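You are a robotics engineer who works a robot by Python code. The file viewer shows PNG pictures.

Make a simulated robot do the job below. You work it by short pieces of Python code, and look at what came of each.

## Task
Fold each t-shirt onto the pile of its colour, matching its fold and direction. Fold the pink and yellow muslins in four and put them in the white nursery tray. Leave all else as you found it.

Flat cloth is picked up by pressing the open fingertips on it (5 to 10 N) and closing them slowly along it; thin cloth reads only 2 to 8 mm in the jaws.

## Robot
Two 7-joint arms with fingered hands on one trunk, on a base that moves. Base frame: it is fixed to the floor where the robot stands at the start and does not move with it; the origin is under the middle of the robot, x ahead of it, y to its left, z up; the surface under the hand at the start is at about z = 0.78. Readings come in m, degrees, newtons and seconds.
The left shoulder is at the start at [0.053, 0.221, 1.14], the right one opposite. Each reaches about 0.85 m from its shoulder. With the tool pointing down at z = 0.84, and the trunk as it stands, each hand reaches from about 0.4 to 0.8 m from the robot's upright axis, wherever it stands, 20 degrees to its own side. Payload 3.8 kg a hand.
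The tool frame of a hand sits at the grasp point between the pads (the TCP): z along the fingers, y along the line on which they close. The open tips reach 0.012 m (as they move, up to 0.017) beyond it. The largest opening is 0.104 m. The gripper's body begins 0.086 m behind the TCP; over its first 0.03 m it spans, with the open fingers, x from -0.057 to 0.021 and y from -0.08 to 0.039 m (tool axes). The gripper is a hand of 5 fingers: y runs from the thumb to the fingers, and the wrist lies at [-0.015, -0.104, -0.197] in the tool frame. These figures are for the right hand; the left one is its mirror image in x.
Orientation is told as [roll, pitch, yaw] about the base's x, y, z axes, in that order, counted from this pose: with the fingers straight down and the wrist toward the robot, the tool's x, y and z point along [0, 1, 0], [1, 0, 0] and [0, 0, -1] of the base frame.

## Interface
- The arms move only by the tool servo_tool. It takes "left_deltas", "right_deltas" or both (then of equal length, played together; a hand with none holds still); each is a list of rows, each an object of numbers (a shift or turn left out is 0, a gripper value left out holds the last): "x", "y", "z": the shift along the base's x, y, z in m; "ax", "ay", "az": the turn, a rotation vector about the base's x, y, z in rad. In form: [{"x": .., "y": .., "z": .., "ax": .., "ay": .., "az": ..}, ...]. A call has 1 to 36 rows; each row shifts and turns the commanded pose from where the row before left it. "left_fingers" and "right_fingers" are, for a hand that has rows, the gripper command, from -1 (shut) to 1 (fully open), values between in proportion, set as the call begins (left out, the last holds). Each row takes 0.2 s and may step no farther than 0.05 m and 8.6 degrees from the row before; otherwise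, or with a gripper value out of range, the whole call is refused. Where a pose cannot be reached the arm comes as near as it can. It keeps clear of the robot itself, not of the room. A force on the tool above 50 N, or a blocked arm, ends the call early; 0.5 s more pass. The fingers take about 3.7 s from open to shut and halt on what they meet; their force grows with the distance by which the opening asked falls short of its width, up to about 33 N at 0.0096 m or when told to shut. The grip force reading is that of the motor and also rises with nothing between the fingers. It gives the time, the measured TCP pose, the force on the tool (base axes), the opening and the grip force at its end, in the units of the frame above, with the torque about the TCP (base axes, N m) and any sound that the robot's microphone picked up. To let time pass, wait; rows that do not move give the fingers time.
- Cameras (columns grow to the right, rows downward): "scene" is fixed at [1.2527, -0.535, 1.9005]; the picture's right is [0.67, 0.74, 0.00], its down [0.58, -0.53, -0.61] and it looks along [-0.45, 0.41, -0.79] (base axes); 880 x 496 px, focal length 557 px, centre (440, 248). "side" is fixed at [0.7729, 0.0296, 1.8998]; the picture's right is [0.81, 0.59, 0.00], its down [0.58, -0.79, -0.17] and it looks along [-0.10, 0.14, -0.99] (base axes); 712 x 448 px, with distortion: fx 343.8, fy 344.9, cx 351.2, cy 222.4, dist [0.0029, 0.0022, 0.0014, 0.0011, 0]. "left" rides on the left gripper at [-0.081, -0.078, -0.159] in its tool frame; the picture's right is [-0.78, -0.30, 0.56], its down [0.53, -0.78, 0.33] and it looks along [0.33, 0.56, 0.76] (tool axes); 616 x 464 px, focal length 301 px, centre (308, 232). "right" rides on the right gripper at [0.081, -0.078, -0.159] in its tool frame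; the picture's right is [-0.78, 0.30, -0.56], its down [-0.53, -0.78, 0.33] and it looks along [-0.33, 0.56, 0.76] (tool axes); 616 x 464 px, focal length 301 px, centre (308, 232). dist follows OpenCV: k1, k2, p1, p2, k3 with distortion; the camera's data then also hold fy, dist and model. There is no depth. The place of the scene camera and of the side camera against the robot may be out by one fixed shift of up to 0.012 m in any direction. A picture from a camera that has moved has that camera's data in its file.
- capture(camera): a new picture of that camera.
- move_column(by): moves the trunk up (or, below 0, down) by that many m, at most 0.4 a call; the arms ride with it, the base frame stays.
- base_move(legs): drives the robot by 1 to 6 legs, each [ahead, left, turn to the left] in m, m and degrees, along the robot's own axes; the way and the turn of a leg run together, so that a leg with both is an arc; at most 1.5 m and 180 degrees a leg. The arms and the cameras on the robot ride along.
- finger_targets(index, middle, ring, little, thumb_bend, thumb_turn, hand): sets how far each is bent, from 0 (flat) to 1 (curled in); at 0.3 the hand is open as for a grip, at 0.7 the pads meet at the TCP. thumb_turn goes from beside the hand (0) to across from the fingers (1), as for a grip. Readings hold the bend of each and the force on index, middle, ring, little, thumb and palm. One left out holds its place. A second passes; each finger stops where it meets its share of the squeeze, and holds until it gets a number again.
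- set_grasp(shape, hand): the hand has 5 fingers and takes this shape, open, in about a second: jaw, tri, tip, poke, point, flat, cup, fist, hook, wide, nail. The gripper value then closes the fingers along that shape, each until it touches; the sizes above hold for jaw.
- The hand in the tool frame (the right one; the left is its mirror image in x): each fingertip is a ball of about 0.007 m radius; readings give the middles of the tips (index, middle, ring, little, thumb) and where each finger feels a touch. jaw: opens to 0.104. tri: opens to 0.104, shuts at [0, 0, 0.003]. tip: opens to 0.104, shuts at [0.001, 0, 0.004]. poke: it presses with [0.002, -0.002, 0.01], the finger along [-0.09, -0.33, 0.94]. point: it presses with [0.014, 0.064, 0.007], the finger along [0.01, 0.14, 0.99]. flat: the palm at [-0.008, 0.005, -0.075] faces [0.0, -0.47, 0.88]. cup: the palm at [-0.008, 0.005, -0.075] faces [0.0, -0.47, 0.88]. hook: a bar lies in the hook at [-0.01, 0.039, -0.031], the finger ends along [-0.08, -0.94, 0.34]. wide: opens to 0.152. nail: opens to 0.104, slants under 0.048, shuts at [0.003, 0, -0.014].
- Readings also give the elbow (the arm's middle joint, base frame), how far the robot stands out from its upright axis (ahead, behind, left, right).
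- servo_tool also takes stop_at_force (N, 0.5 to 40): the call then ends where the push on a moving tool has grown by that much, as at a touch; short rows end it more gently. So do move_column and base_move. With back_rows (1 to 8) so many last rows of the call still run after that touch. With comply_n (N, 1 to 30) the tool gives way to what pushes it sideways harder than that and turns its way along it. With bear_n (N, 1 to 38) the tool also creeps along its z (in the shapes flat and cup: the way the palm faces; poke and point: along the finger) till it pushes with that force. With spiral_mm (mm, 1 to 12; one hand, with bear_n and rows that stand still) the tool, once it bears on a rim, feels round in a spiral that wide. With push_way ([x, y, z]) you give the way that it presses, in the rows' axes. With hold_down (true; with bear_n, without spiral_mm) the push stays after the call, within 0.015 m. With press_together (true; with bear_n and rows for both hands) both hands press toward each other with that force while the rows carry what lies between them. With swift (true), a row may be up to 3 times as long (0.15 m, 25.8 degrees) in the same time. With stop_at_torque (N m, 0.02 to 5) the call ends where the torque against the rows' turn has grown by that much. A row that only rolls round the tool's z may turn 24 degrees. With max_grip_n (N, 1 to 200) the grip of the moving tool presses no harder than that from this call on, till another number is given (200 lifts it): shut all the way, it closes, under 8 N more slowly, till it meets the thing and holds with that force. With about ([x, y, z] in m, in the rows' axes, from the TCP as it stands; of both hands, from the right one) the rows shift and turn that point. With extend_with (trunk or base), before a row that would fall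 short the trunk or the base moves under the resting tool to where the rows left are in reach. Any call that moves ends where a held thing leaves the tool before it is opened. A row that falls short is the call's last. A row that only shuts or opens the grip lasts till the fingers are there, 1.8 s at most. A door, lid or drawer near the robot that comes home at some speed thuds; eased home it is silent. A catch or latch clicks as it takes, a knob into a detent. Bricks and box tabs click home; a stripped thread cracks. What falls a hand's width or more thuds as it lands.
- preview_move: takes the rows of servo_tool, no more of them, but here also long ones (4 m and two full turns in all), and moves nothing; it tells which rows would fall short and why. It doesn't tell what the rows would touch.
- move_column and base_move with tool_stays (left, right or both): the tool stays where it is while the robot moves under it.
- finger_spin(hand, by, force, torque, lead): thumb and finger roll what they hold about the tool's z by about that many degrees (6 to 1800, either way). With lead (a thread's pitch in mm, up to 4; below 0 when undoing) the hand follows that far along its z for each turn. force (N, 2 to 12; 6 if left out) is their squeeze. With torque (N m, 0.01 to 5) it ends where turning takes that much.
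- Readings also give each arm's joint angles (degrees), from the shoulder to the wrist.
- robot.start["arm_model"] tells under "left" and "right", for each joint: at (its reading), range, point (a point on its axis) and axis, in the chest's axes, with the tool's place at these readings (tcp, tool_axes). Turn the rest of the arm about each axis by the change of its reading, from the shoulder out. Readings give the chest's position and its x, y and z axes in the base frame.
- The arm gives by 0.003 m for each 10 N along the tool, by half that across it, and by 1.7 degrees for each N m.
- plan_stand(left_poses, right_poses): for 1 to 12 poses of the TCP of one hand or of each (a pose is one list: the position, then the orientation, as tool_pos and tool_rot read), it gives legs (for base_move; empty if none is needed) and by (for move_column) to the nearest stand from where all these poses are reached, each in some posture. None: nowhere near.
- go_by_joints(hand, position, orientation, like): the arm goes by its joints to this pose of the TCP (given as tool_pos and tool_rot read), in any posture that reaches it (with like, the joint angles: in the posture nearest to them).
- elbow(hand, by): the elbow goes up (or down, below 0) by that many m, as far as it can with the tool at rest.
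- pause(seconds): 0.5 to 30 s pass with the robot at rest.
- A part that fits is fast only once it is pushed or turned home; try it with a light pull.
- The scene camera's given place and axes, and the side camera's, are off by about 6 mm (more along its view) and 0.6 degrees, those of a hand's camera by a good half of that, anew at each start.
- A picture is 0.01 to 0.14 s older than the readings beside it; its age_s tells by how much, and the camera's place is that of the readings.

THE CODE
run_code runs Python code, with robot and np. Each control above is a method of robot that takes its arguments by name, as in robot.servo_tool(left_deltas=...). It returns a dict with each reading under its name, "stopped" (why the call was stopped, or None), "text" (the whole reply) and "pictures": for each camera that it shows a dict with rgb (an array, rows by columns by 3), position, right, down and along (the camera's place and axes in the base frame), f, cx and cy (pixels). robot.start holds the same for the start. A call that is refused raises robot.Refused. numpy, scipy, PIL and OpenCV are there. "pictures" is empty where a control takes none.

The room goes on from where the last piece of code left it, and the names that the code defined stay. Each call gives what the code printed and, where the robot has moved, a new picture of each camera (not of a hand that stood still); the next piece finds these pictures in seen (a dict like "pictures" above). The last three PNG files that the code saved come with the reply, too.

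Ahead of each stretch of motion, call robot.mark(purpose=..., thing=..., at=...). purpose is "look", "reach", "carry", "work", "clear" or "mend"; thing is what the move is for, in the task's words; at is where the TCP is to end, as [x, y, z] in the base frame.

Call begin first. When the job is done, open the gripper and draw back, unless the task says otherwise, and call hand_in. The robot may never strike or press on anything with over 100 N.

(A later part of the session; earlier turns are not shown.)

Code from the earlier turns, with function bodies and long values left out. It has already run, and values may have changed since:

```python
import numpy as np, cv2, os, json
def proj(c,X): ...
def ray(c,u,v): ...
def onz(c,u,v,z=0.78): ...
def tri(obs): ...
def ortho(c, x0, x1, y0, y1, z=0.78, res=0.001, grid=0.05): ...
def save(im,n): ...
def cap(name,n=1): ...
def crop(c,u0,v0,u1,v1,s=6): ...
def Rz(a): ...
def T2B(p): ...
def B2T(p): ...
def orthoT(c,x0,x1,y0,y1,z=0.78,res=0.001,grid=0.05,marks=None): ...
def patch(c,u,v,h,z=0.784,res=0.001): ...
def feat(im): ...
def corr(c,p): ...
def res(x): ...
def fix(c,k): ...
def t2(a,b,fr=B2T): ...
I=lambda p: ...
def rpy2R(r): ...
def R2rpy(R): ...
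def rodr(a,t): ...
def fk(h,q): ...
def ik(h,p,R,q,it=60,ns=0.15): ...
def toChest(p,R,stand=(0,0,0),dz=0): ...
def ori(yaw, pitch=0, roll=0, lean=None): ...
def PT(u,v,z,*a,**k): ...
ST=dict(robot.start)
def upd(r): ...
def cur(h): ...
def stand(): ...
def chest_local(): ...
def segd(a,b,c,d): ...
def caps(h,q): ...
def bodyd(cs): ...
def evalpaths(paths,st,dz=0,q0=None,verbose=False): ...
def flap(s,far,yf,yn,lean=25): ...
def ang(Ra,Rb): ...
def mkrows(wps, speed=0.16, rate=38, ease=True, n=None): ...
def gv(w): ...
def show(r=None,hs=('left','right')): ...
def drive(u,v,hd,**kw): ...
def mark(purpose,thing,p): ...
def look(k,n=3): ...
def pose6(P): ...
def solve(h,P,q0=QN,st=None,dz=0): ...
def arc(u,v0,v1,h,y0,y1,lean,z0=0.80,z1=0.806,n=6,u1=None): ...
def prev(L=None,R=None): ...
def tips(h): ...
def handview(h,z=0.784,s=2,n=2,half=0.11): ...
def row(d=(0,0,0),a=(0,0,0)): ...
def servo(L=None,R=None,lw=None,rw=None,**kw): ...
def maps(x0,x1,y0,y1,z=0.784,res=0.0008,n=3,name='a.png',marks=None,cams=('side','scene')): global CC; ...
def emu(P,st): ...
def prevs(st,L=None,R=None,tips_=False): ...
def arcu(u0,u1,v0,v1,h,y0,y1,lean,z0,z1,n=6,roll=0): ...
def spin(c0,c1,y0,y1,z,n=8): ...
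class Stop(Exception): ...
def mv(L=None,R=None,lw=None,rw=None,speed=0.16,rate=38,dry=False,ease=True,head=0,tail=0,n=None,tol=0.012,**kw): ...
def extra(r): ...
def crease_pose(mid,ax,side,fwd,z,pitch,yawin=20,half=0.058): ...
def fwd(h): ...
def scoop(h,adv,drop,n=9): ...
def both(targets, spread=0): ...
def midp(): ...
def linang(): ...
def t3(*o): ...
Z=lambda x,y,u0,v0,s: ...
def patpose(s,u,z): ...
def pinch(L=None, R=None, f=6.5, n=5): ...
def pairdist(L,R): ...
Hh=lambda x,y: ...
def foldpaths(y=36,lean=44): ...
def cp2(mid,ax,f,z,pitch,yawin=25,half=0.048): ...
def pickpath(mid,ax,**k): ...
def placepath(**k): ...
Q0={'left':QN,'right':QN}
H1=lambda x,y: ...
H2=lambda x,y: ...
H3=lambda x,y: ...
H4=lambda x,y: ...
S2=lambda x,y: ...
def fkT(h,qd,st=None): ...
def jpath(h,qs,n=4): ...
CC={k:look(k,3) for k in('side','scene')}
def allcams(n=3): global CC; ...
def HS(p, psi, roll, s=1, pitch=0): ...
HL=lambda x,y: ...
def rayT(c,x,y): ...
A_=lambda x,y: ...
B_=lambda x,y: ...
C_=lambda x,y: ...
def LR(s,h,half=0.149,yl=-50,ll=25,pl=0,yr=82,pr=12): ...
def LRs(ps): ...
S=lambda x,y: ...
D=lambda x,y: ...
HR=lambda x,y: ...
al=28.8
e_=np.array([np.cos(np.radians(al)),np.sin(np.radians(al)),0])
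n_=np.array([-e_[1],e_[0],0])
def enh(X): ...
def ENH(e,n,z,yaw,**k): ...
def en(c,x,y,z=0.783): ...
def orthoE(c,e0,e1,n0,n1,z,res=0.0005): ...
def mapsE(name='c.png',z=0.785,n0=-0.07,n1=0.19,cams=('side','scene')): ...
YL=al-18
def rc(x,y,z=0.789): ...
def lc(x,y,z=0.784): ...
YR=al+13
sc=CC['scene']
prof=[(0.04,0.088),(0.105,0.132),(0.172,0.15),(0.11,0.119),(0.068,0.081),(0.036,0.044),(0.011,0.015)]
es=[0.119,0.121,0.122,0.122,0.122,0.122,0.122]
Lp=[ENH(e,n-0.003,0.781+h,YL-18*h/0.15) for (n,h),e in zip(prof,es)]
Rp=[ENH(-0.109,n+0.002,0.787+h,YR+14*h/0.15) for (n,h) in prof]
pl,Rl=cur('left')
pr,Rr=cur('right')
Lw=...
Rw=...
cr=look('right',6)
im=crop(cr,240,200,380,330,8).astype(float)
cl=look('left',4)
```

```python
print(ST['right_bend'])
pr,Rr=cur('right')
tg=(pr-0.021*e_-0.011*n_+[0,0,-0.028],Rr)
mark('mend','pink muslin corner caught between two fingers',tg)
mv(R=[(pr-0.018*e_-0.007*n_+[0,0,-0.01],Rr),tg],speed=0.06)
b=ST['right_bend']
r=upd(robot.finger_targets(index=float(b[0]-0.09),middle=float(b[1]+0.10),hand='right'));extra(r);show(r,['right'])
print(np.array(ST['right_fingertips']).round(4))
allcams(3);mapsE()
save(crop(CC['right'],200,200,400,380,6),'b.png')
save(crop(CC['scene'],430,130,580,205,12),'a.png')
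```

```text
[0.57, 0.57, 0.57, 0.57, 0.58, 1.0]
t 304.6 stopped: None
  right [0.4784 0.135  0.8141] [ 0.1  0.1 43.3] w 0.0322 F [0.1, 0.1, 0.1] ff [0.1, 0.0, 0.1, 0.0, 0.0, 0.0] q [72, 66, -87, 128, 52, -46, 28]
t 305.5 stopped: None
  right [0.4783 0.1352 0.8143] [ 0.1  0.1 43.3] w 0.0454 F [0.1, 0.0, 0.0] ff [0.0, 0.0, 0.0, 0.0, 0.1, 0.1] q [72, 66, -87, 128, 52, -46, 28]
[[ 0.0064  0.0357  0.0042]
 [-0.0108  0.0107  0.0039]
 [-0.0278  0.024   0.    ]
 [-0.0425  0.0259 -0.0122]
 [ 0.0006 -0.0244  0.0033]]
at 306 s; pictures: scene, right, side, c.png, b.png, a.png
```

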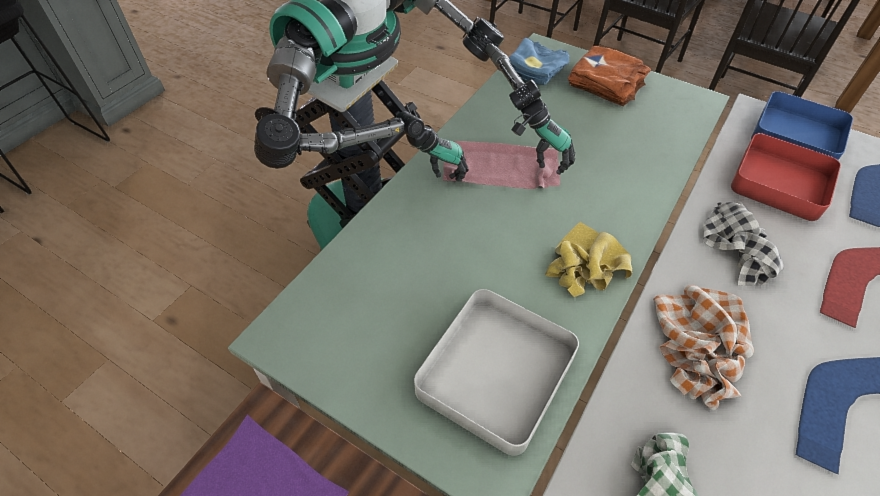

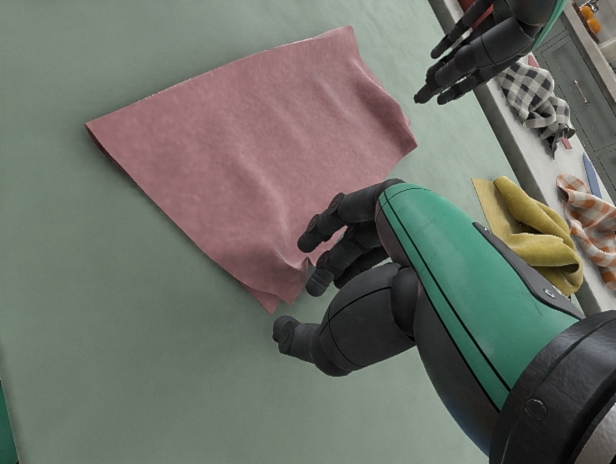

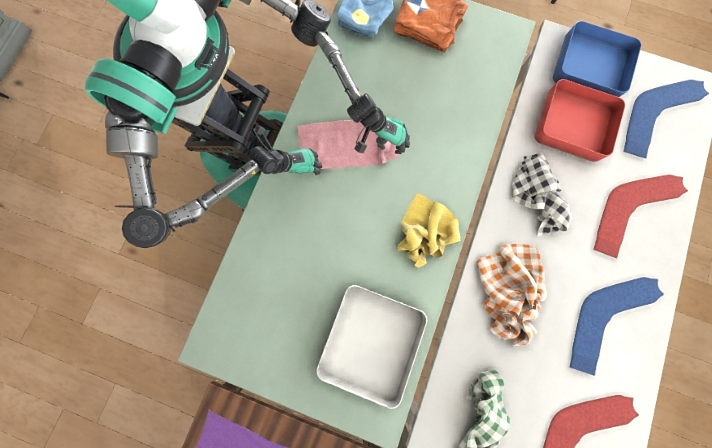

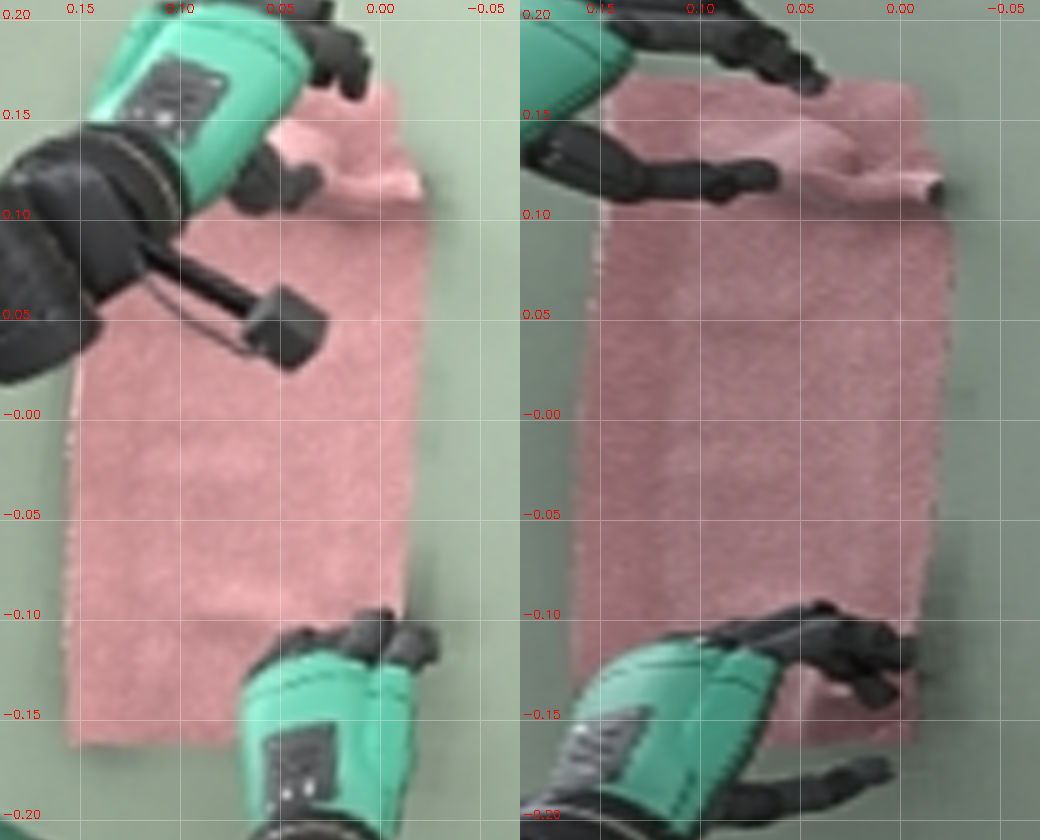

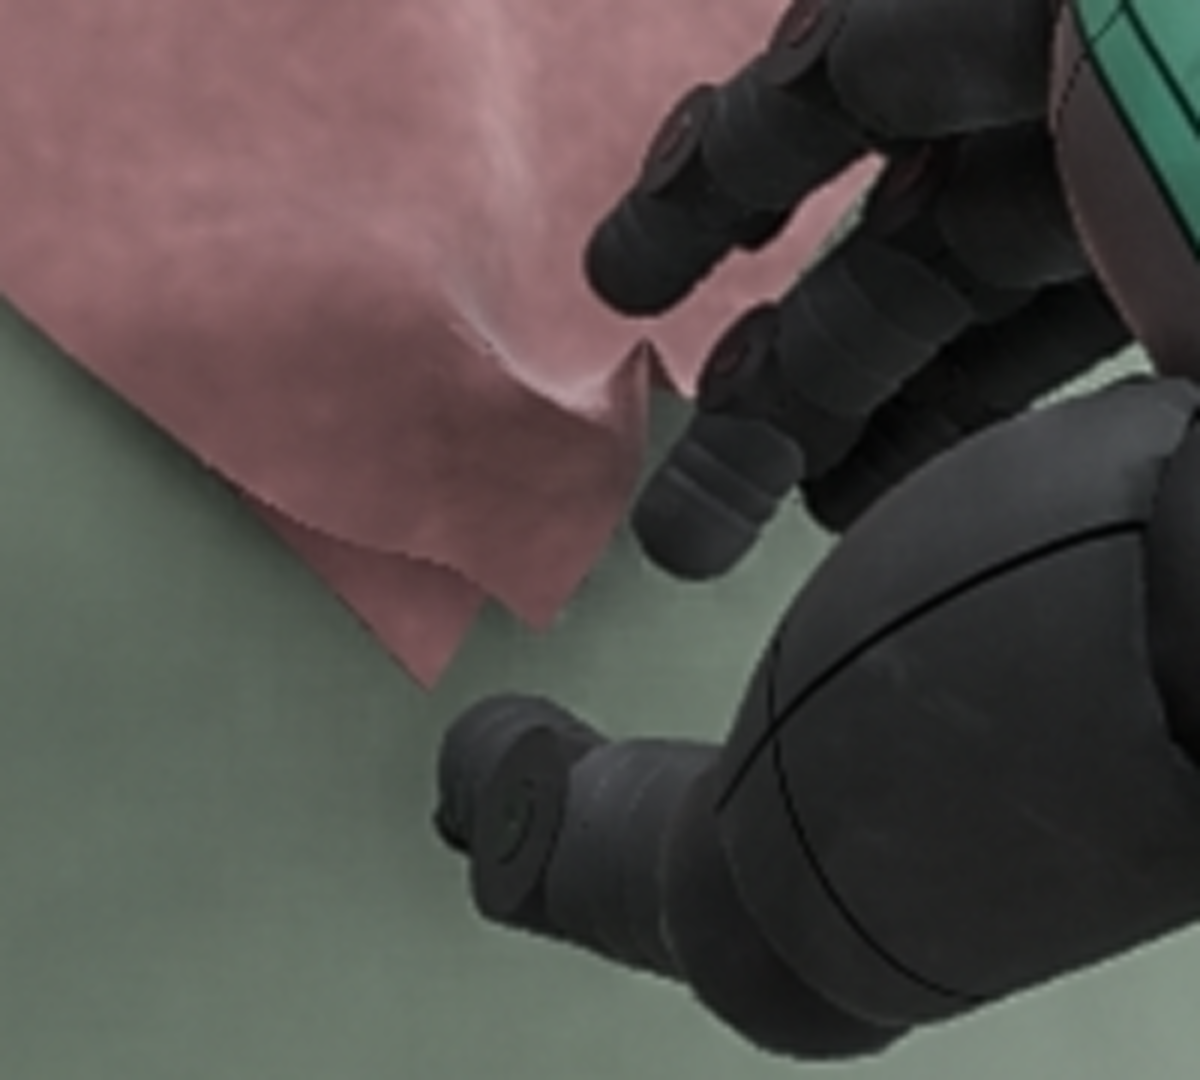

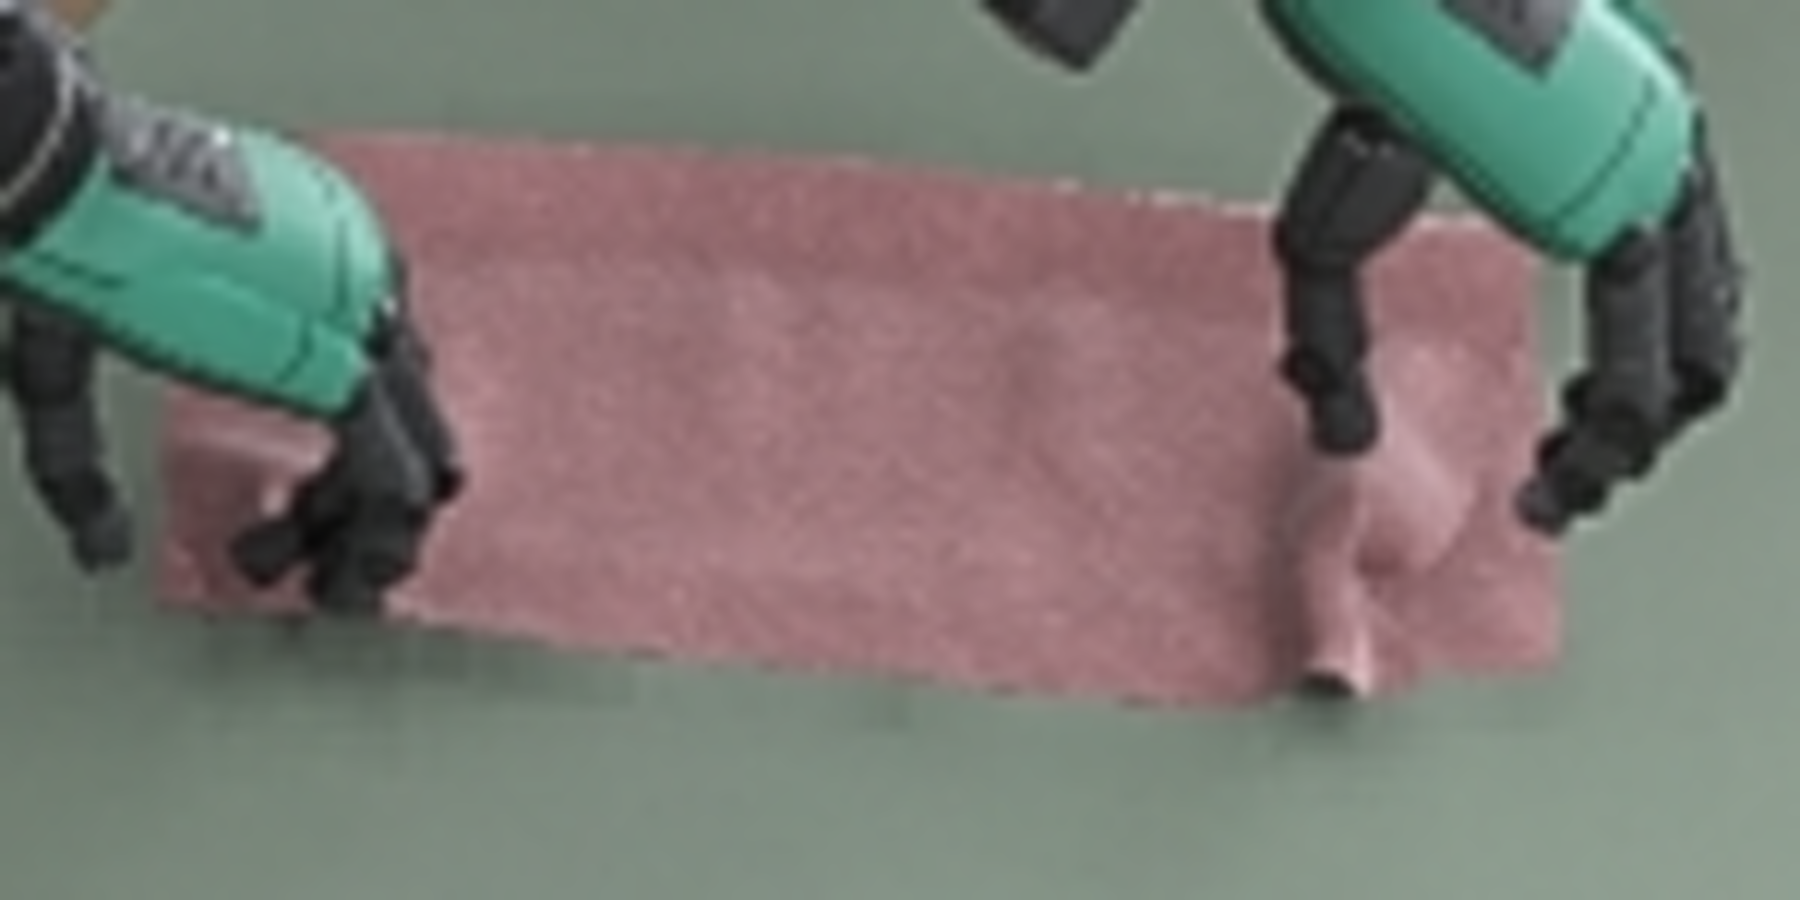

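```python
show()
```

```text
  left [0.7189 0.281  0.836 ] [ 0.  -0.1  8.9] w 0.0336 F [0.2, -0.3, 0.1] ff [0.0, 0.1, 0.0, 0.2, 0.1, 0.0] q [66, 10, -57, 68, 20, -78, 56]
  right [0.4783 0.1352 0.8143] [ 0.1  0.1 43.3] w 0.0454 F [0.1, 0.0, 0.0] ff [0.0, 0.0, 0.0, 0.0, 0.1, 0.1] q [72, 66, -87, 128, 52, -46, 28]
at 306 s; pictures: none, as the robot has not moved
```

```python
allcams(3)
mapsE('c.png')
save(np.hstack([cv2.resize(CC['scene']['rgb'],None,fx=1.1,fy=1.1),cv2.resize(CC['side']['rgb'],(867,546))][:2]) if cv2.resize(CC['scene']['rgb'],None,fx=1.1,fy=1.1).shape[0]==546 else CC['scene']['rgb'],'a.png')
save(np.hstack([cv2.resize(CC[k]['rgb'],None,fx=1.5,fy=1.5) for k in('left','right')]),'b.png')
```

```text
at 306 s; pictures: c.png, a.png, b.png
```

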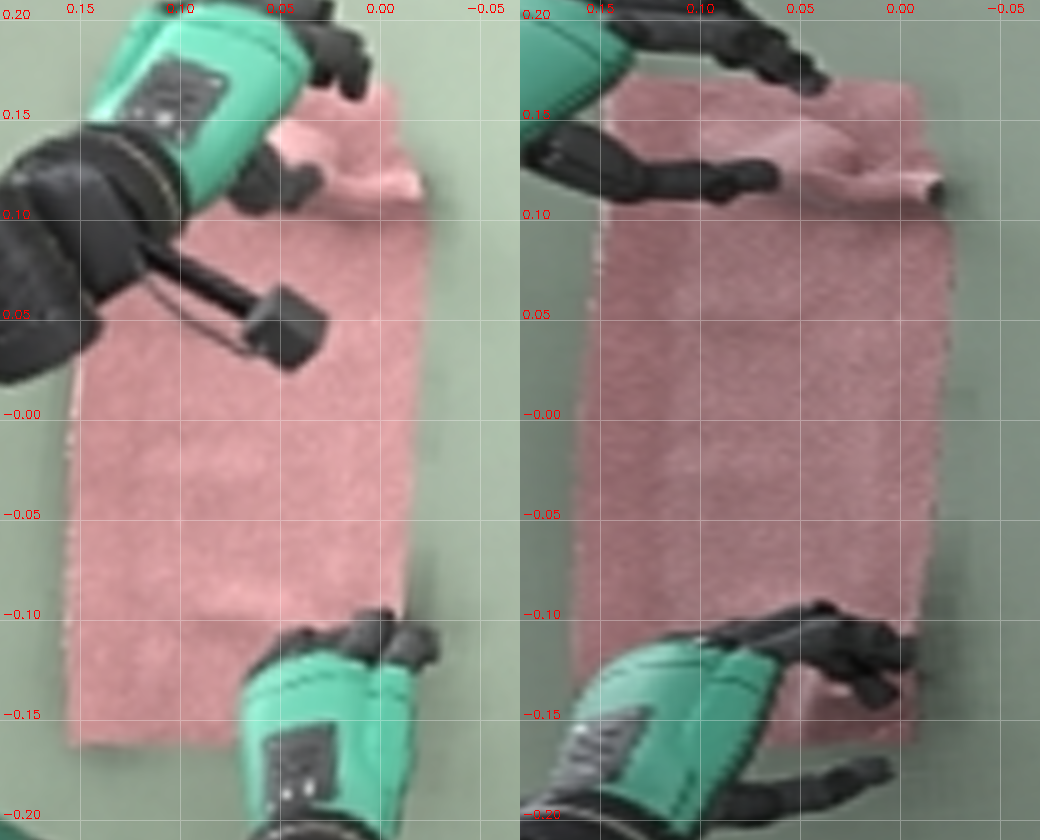

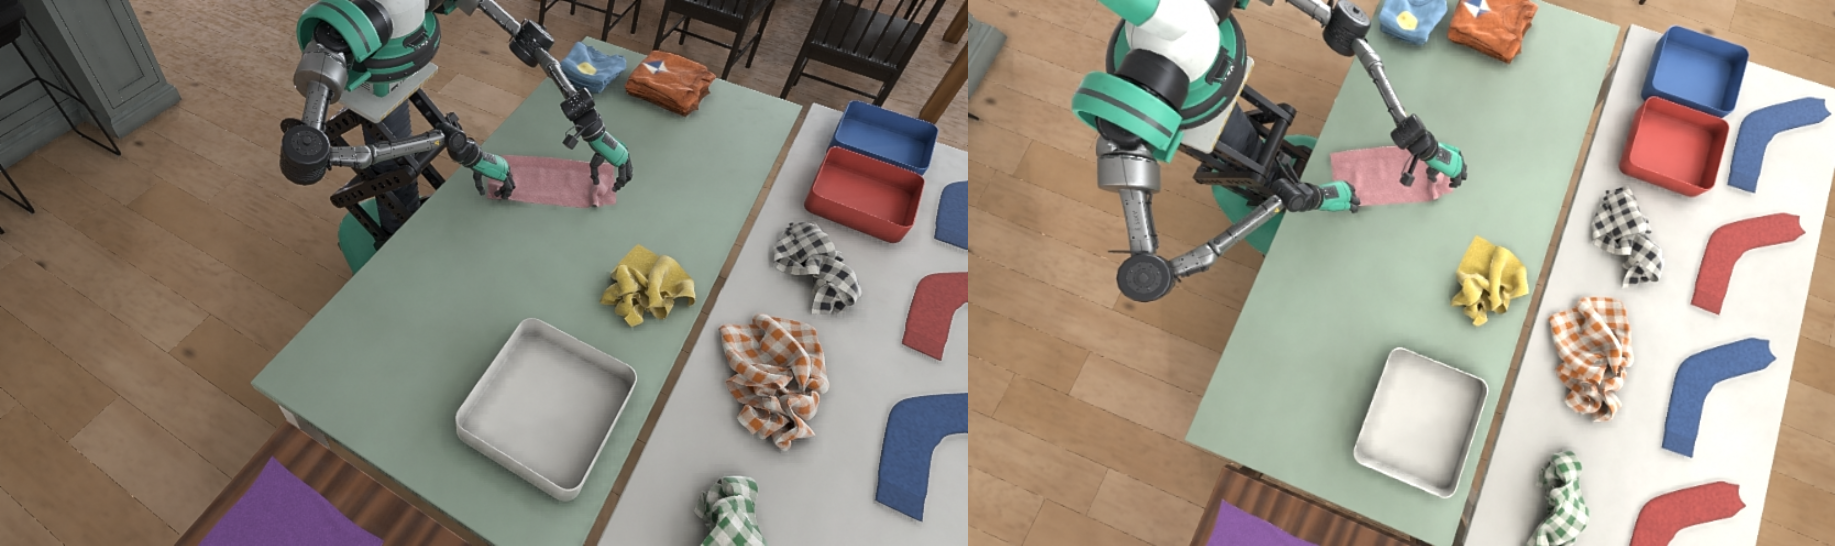

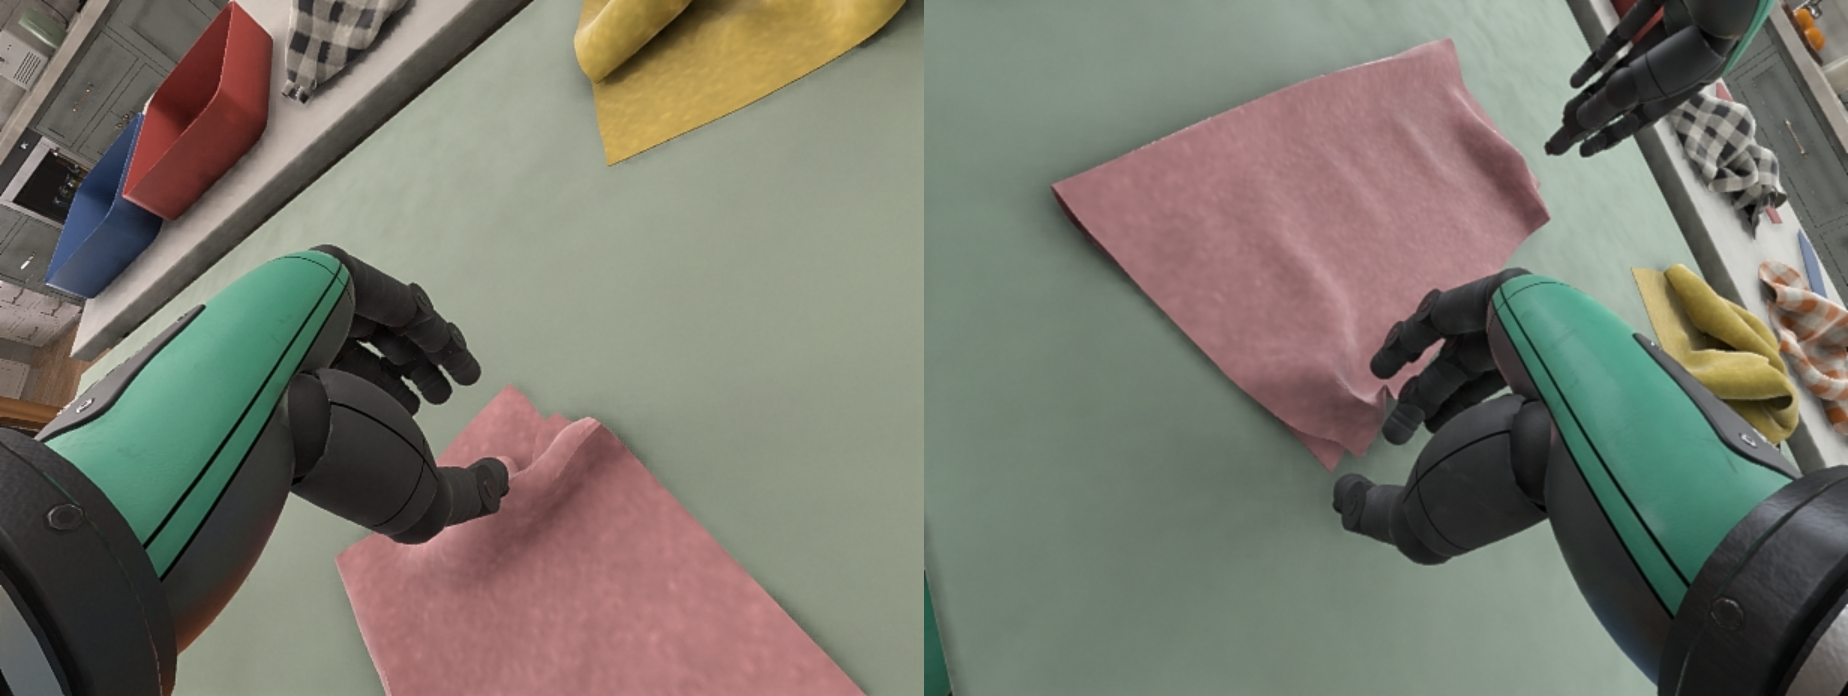

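```python
save(np.hstack([orthoT(CC[k],0.70,1.07,-0.52,-0.12,z=0.84,res=0.0005) for k in('side','scene')]),'a.png')
save(np.hstack([crop(CC['scene'],400,275,590,465,5),crop(CC['side'],300,270,450,420,6)[:950,:] if False else cv2.resize(crop(CC['side'],300,270,450,420,6),(950,950))]),'b.png')
print(Q0)
print({k:v for k,v in ST.items() if 'chest' in k or 'trunk' in k or 'stands' in k})
```

```text
{'left': array([ 0.6981317 ,  0.6981317 , -0.6981317 ,  1.74532925,  1.04719755,
       -1.3962634 ,  0.        ]), 'right': array([ 0.6981317 ,  0.6981317 , -0.6981317 ,  1.74532925,  1.04719755,
       -1.3962634 ,  0.        ])}
{'trunk travel left (down, up)': [-0.219, 0.238], 'stands out': [0.72, 0.37, 0.32, 0.54], 'chest position': [0.0058, 0.2641, 1.1463], 'chest axes': [[0.9538, 0.2614, -0.148], [-0.2643, 0.9644, 0.0001], [0.1427, 0.039, 0.989]]}
at 306 s; pictures: a.png, b.png
```

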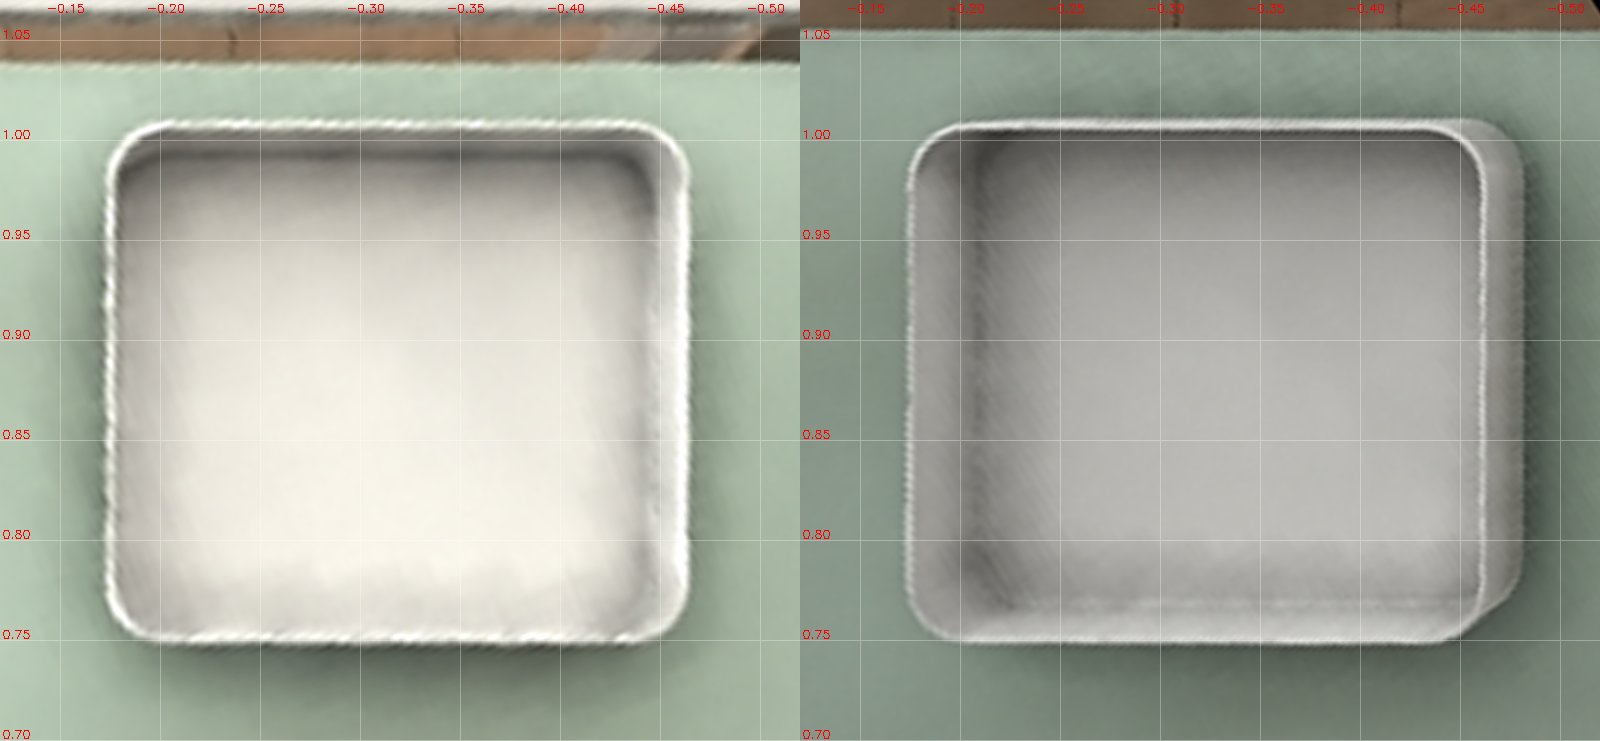

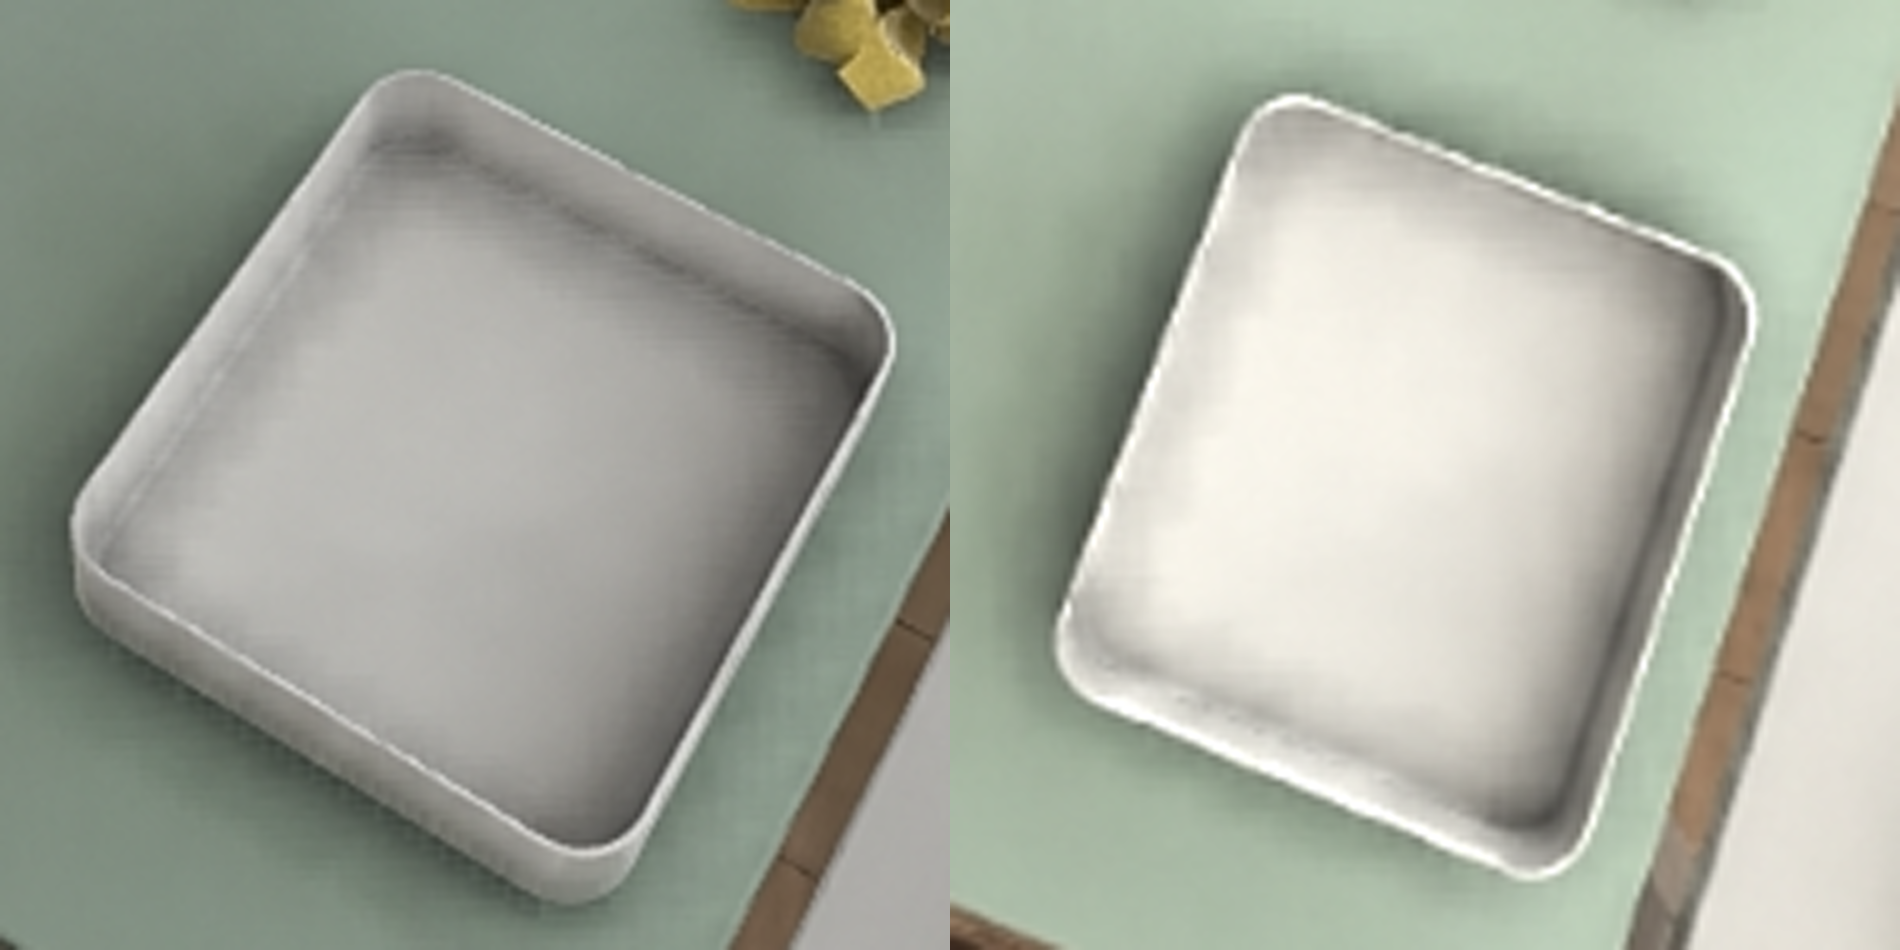

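```python
def PAIR(u,v,z,hd,pitch,inw=40,half=0.047):
    Rt=Rz(np.radians(hd))@rodr(np.array([0,1.,0]),-np.radians(pitch));c=np.array([u,v,z])
    return (c+Rt@[0,half,0],Rt@ori(-inw)),(c+Rt@[0,-half,0]+[0,0,0.005],Rt@ori(inw))
def P2(ps): return {'left':[p[0] for p in ps],'right':[p[1] for p in ps]}
for pts in ([(0.70,1.04,20),(0.85,1.03,40),(0.96,0.99,55),(0.965,0.945,55),(0.93,0.89,45),(0.875,0.84,30),(0.82,0.803,12)],
            [(0.70,1.04,20),(0.85,1.03,40),(0.95,0.99,50),(0.95,0.945,50),(0.915,0.89,40),(0.865,0.84,25),(0.81,0.803,5)],):
    ps=[PAIR(u,-0.318,z,0,p) for u,z,p in pts]
    print(evalpaths(P2(ps),(0.12,-0.318,0),q0=Q0,verbose=True))
L1=ENH(0.003,0.12,0.822,al-40);R1=ENH(0.005,0.028,0.826,al+40)
print(evalpaths({'left':[L1],'right':[R1]},stand(),verbose=True))
```

```text
left [ 0.7   -0.271  1.04 ] [ 70.  34. -46. 109.  47. -75.  13.] 0.0
left [ 0.85  -0.271  1.03 ] [ 71.  25. -50.  83.  33. -44.  -0.] 0.0
left [ 0.96  -0.271  0.99 ] [ 78.  11. -59.  43.  34.  -7.  -9.] 0.0
left [ 0.965 -0.271  0.945] [ 78.   7. -66.  31.  37.   2.  -7.] 0.0
left [ 0.93  -0.271  0.89 ] [ 71.  12. -59.  44.  38. -10. -11.] 0.0
left [ 0.875 -0.271  0.84 ] [ 66.  17. -58.  57.  42. -27.  -9.] 0.0
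left [ 0.82  -0.271  0.803] [ 66.  18. -59.  60.  53. -43.  -9.] 0.0
right [ 0.7   -0.365  1.045] [ 71.  32. -47. 109.  46. -75.  14.] 0.0
right [ 0.85  -0.365  1.035] [ 72.  24. -51.  82.  33. -45.   1.] 0.0
right [ 0.96  -0.365  0.995] [ 78.   9. -58.  42.  30.  -8.  -7.] 0.0
right [ 0.965 -0.365  0.95 ] [ 78.   5. -63.  31.  32.   1.  -6.] 0.0
right [ 0.93  -0.365  0.895] [ 71.  11. -59.  44.  34. -11.  -8.] 0.0
right [ 0.875 -0.365  0.845] [ 67.  16. -59.  57.  41. -27.  -6.] 0.0
right [ 0.82  -0.365  0.808] [ 67.  18. -61.  60.  53. -43.  -7.] 0.0
{'mg': 28, 'er': np.float64(0.0), 'body': np.float64(0.207), 'arms': np.float64(0.02), 'elb': np.float64(1.0)}
left [ 0.7   -0.271  1.04 ] [ 70.  34. -46. 109.  47. -75.  13.] 0.0
left [ 0.85  -0.271  1.03 ] [ 71.  25. -50.  83.  33. -44.  -0.] 0.0
left [ 0.95  -0.271  0.99 ] [ 78.  12. -57.  47.  40. -15. -13.] 0.0
left [ 0.95  -0.271  0.945] [ 75.  11. -59.  42.  40.  -9. -14.] 0.0
left [ 0.915 -0.271  0.89 ] [ 70.  14. -57.  50.  40. -19. -12.] 0.0
left [ 0.865 -0.271  0.84 ] [ 67.  17. -57.  57.  46. -33. -11.] 0.0
left [ 0.81  -0.271  0.803] [ 68.  16. -58.  56.  58. -50. -12.] 0.0
right [ 0.7   -0.365  1.045] [ 71.  32. -47. 109.  46. -75.  14.] 0.0
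right [ 0.85  -0.365  1.035] [ 72.  24. -51.  82.  33. -45.   1.] 0.0
right [ 0.95  -0.365  0.995] [ 78.  11. -58.  46.  37. -15. -11.] 0.0
right [ 0.95  -0.365  0.95 ] [ 76.   9. -59.  42.  36. -10. -11.] 0.0
right [ 0.915 -0.365  0.895] [ 70.  13. -58.  50.  37. -19.  -9.] 0.0
right [ 0.865 -0.365  0.845] [ 68.  16. -59.  57.  45. -33.  -8.] 0.0
right [ 0.81  -0.365  0.808] [ 69.  16. -60.  56.  58. -50. -10.] 0.0
{'mg': 32, 'er': np.float64(0.0), 'body': np.float64(0.218), 'arms': np.float64(0.02), 'elb': np.float64(1.0)}
left [0.55  0.31  0.822] [ 52.  38. -62. 116.  27. -79.  55.] 0.0
right [0.596 0.23  0.826] [ 75.  36. -78.  90.  84. -53. -21.] 0.0
{'mg': 28, 'er': np.float64(0.0), 'body': np.float64(0.202), 'arms': np.float64(0.018), 'elb': np.float64(0.97)}
at 306 s; pictures: none, as the robot has not moved
```

```python
La=PT(0.66,0.30,0.85,2);Ra=PT(0.485,0.135,0.852,47)
Lb=PT(0.58,0.315,0.845,-8);Rb=PT(0.555,0.185,0.85,62)
print(evalpaths({'left':[La,Lb,L1],'right':[Ra,Rb,R1]},stand()))
mark('reach','pink muslin',L1)
mv(L=[La],R=[Ra],speed=0.12)
c=look('right',1);save(cv2.resize(c['rgb'],None,fx=1.5,fy=1.5),'a.png')
```

```text
{'mg': 15, 'er': np.float64(0.0), 'body': np.float64(0.164), 'arms': np.float64(0.018), 'elb': np.float64(0.98)}
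t 306.9 stopped: None
  left [0.6598 0.2999 0.8502] [-0.3 -0.1  2.1] w 0.0336 F [0.2, -0.3, 0.3] ff [0.1, 0.0, 0.1, 0.0, 0.0, 0.1] q [61, 21, -57, 91, 24, -83, 54]
  right [0.4847 0.1353 0.8516] [ 0.   0.  47.2] w 0.0454 F [0.1, 0.0, 0.0] ff [0.0, 0.1, 0.1, 0.0, 0.0, 0.0] q [79, 67, -86, 129, 63, -48, 20]
at 307 s; pictures: scene, right, left, side, a.png
```

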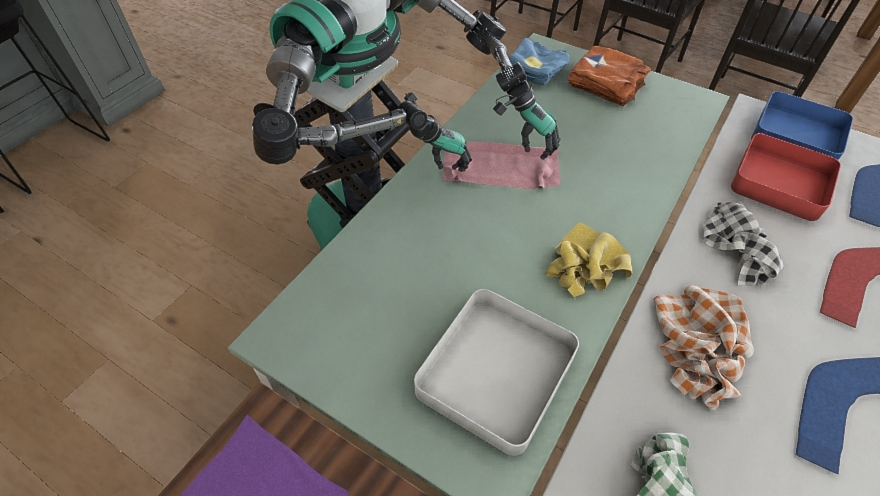

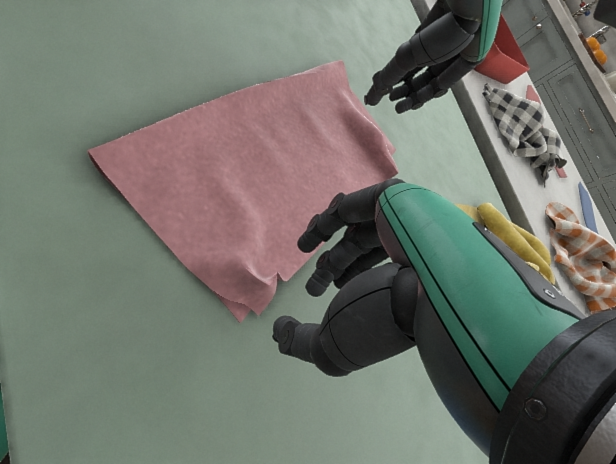

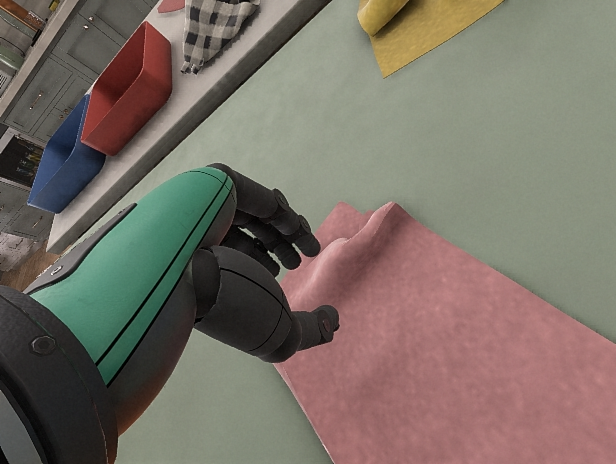

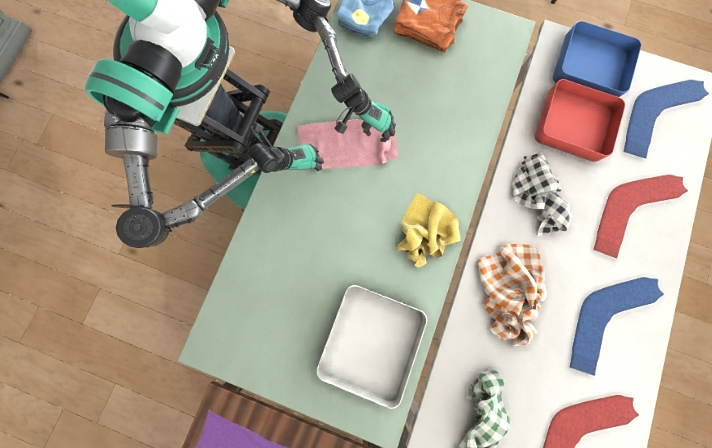

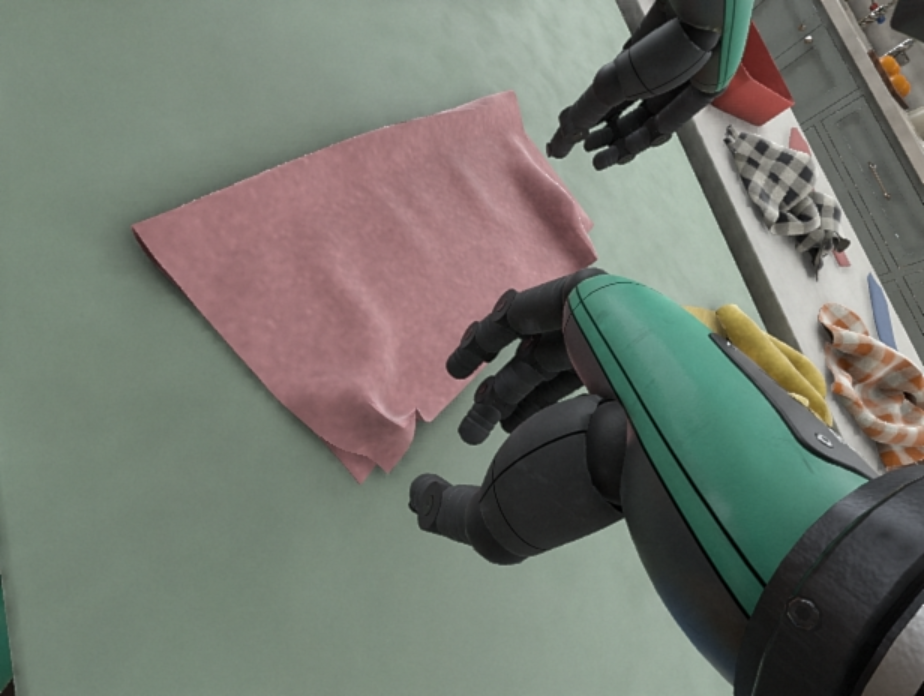

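```python
mv(L=[Lb,L1],R=[Rb,R1],lw=0.034,rw=0.034,speed=0.13,rate=30)
allcams(2)
cl,iml=handview('left',s=2);cr,imr=handview('right',s=2)
save(np.hstack([iml[200:900,150:1050],imr[200:900,180:1080]]),'a.png');mapsE()
for h in('left','right'): print(h,[enh(t).tolist() for t in tips(h)])
```

```text
t 309.0 stopped: None
  left [0.5493 0.3102 0.8221] [  0.2  -0.1 -11.2] w 0.0339 F [0.2, -0.2, 0.1] ff [0.1, 0.0, 0.1, 0.1, 0.0, 0.0] q [50, 36, -59, 116, 25, -81, 53]
  right [0.5955 0.2308 0.8264] [ 0.  -0.2 68.6] w 0.0319 F [-0.2, 0.2, 0.1] ff [0.1, 0.0, 0.0, 0.0, 0.1, 0.1] q [81, 37, -85, 90, 88, -48, -20]
left [[0.017, 0.1, 0.037], [0.028, 0.114, 0.037], [0.039, 0.126, 0.042], [0.05, 0.136, 0.053], [-0.017, 0.137, 0.038]]
right [[0.019, 0.049, 0.041], [0.03, 0.036, 0.041], [0.042, 0.024, 0.045], [0.052, 0.014, 0.058], [-0.015, 0.014, 0.042]]
at 309 s; pictures: scene, right, left, side, a.png, c.png
```

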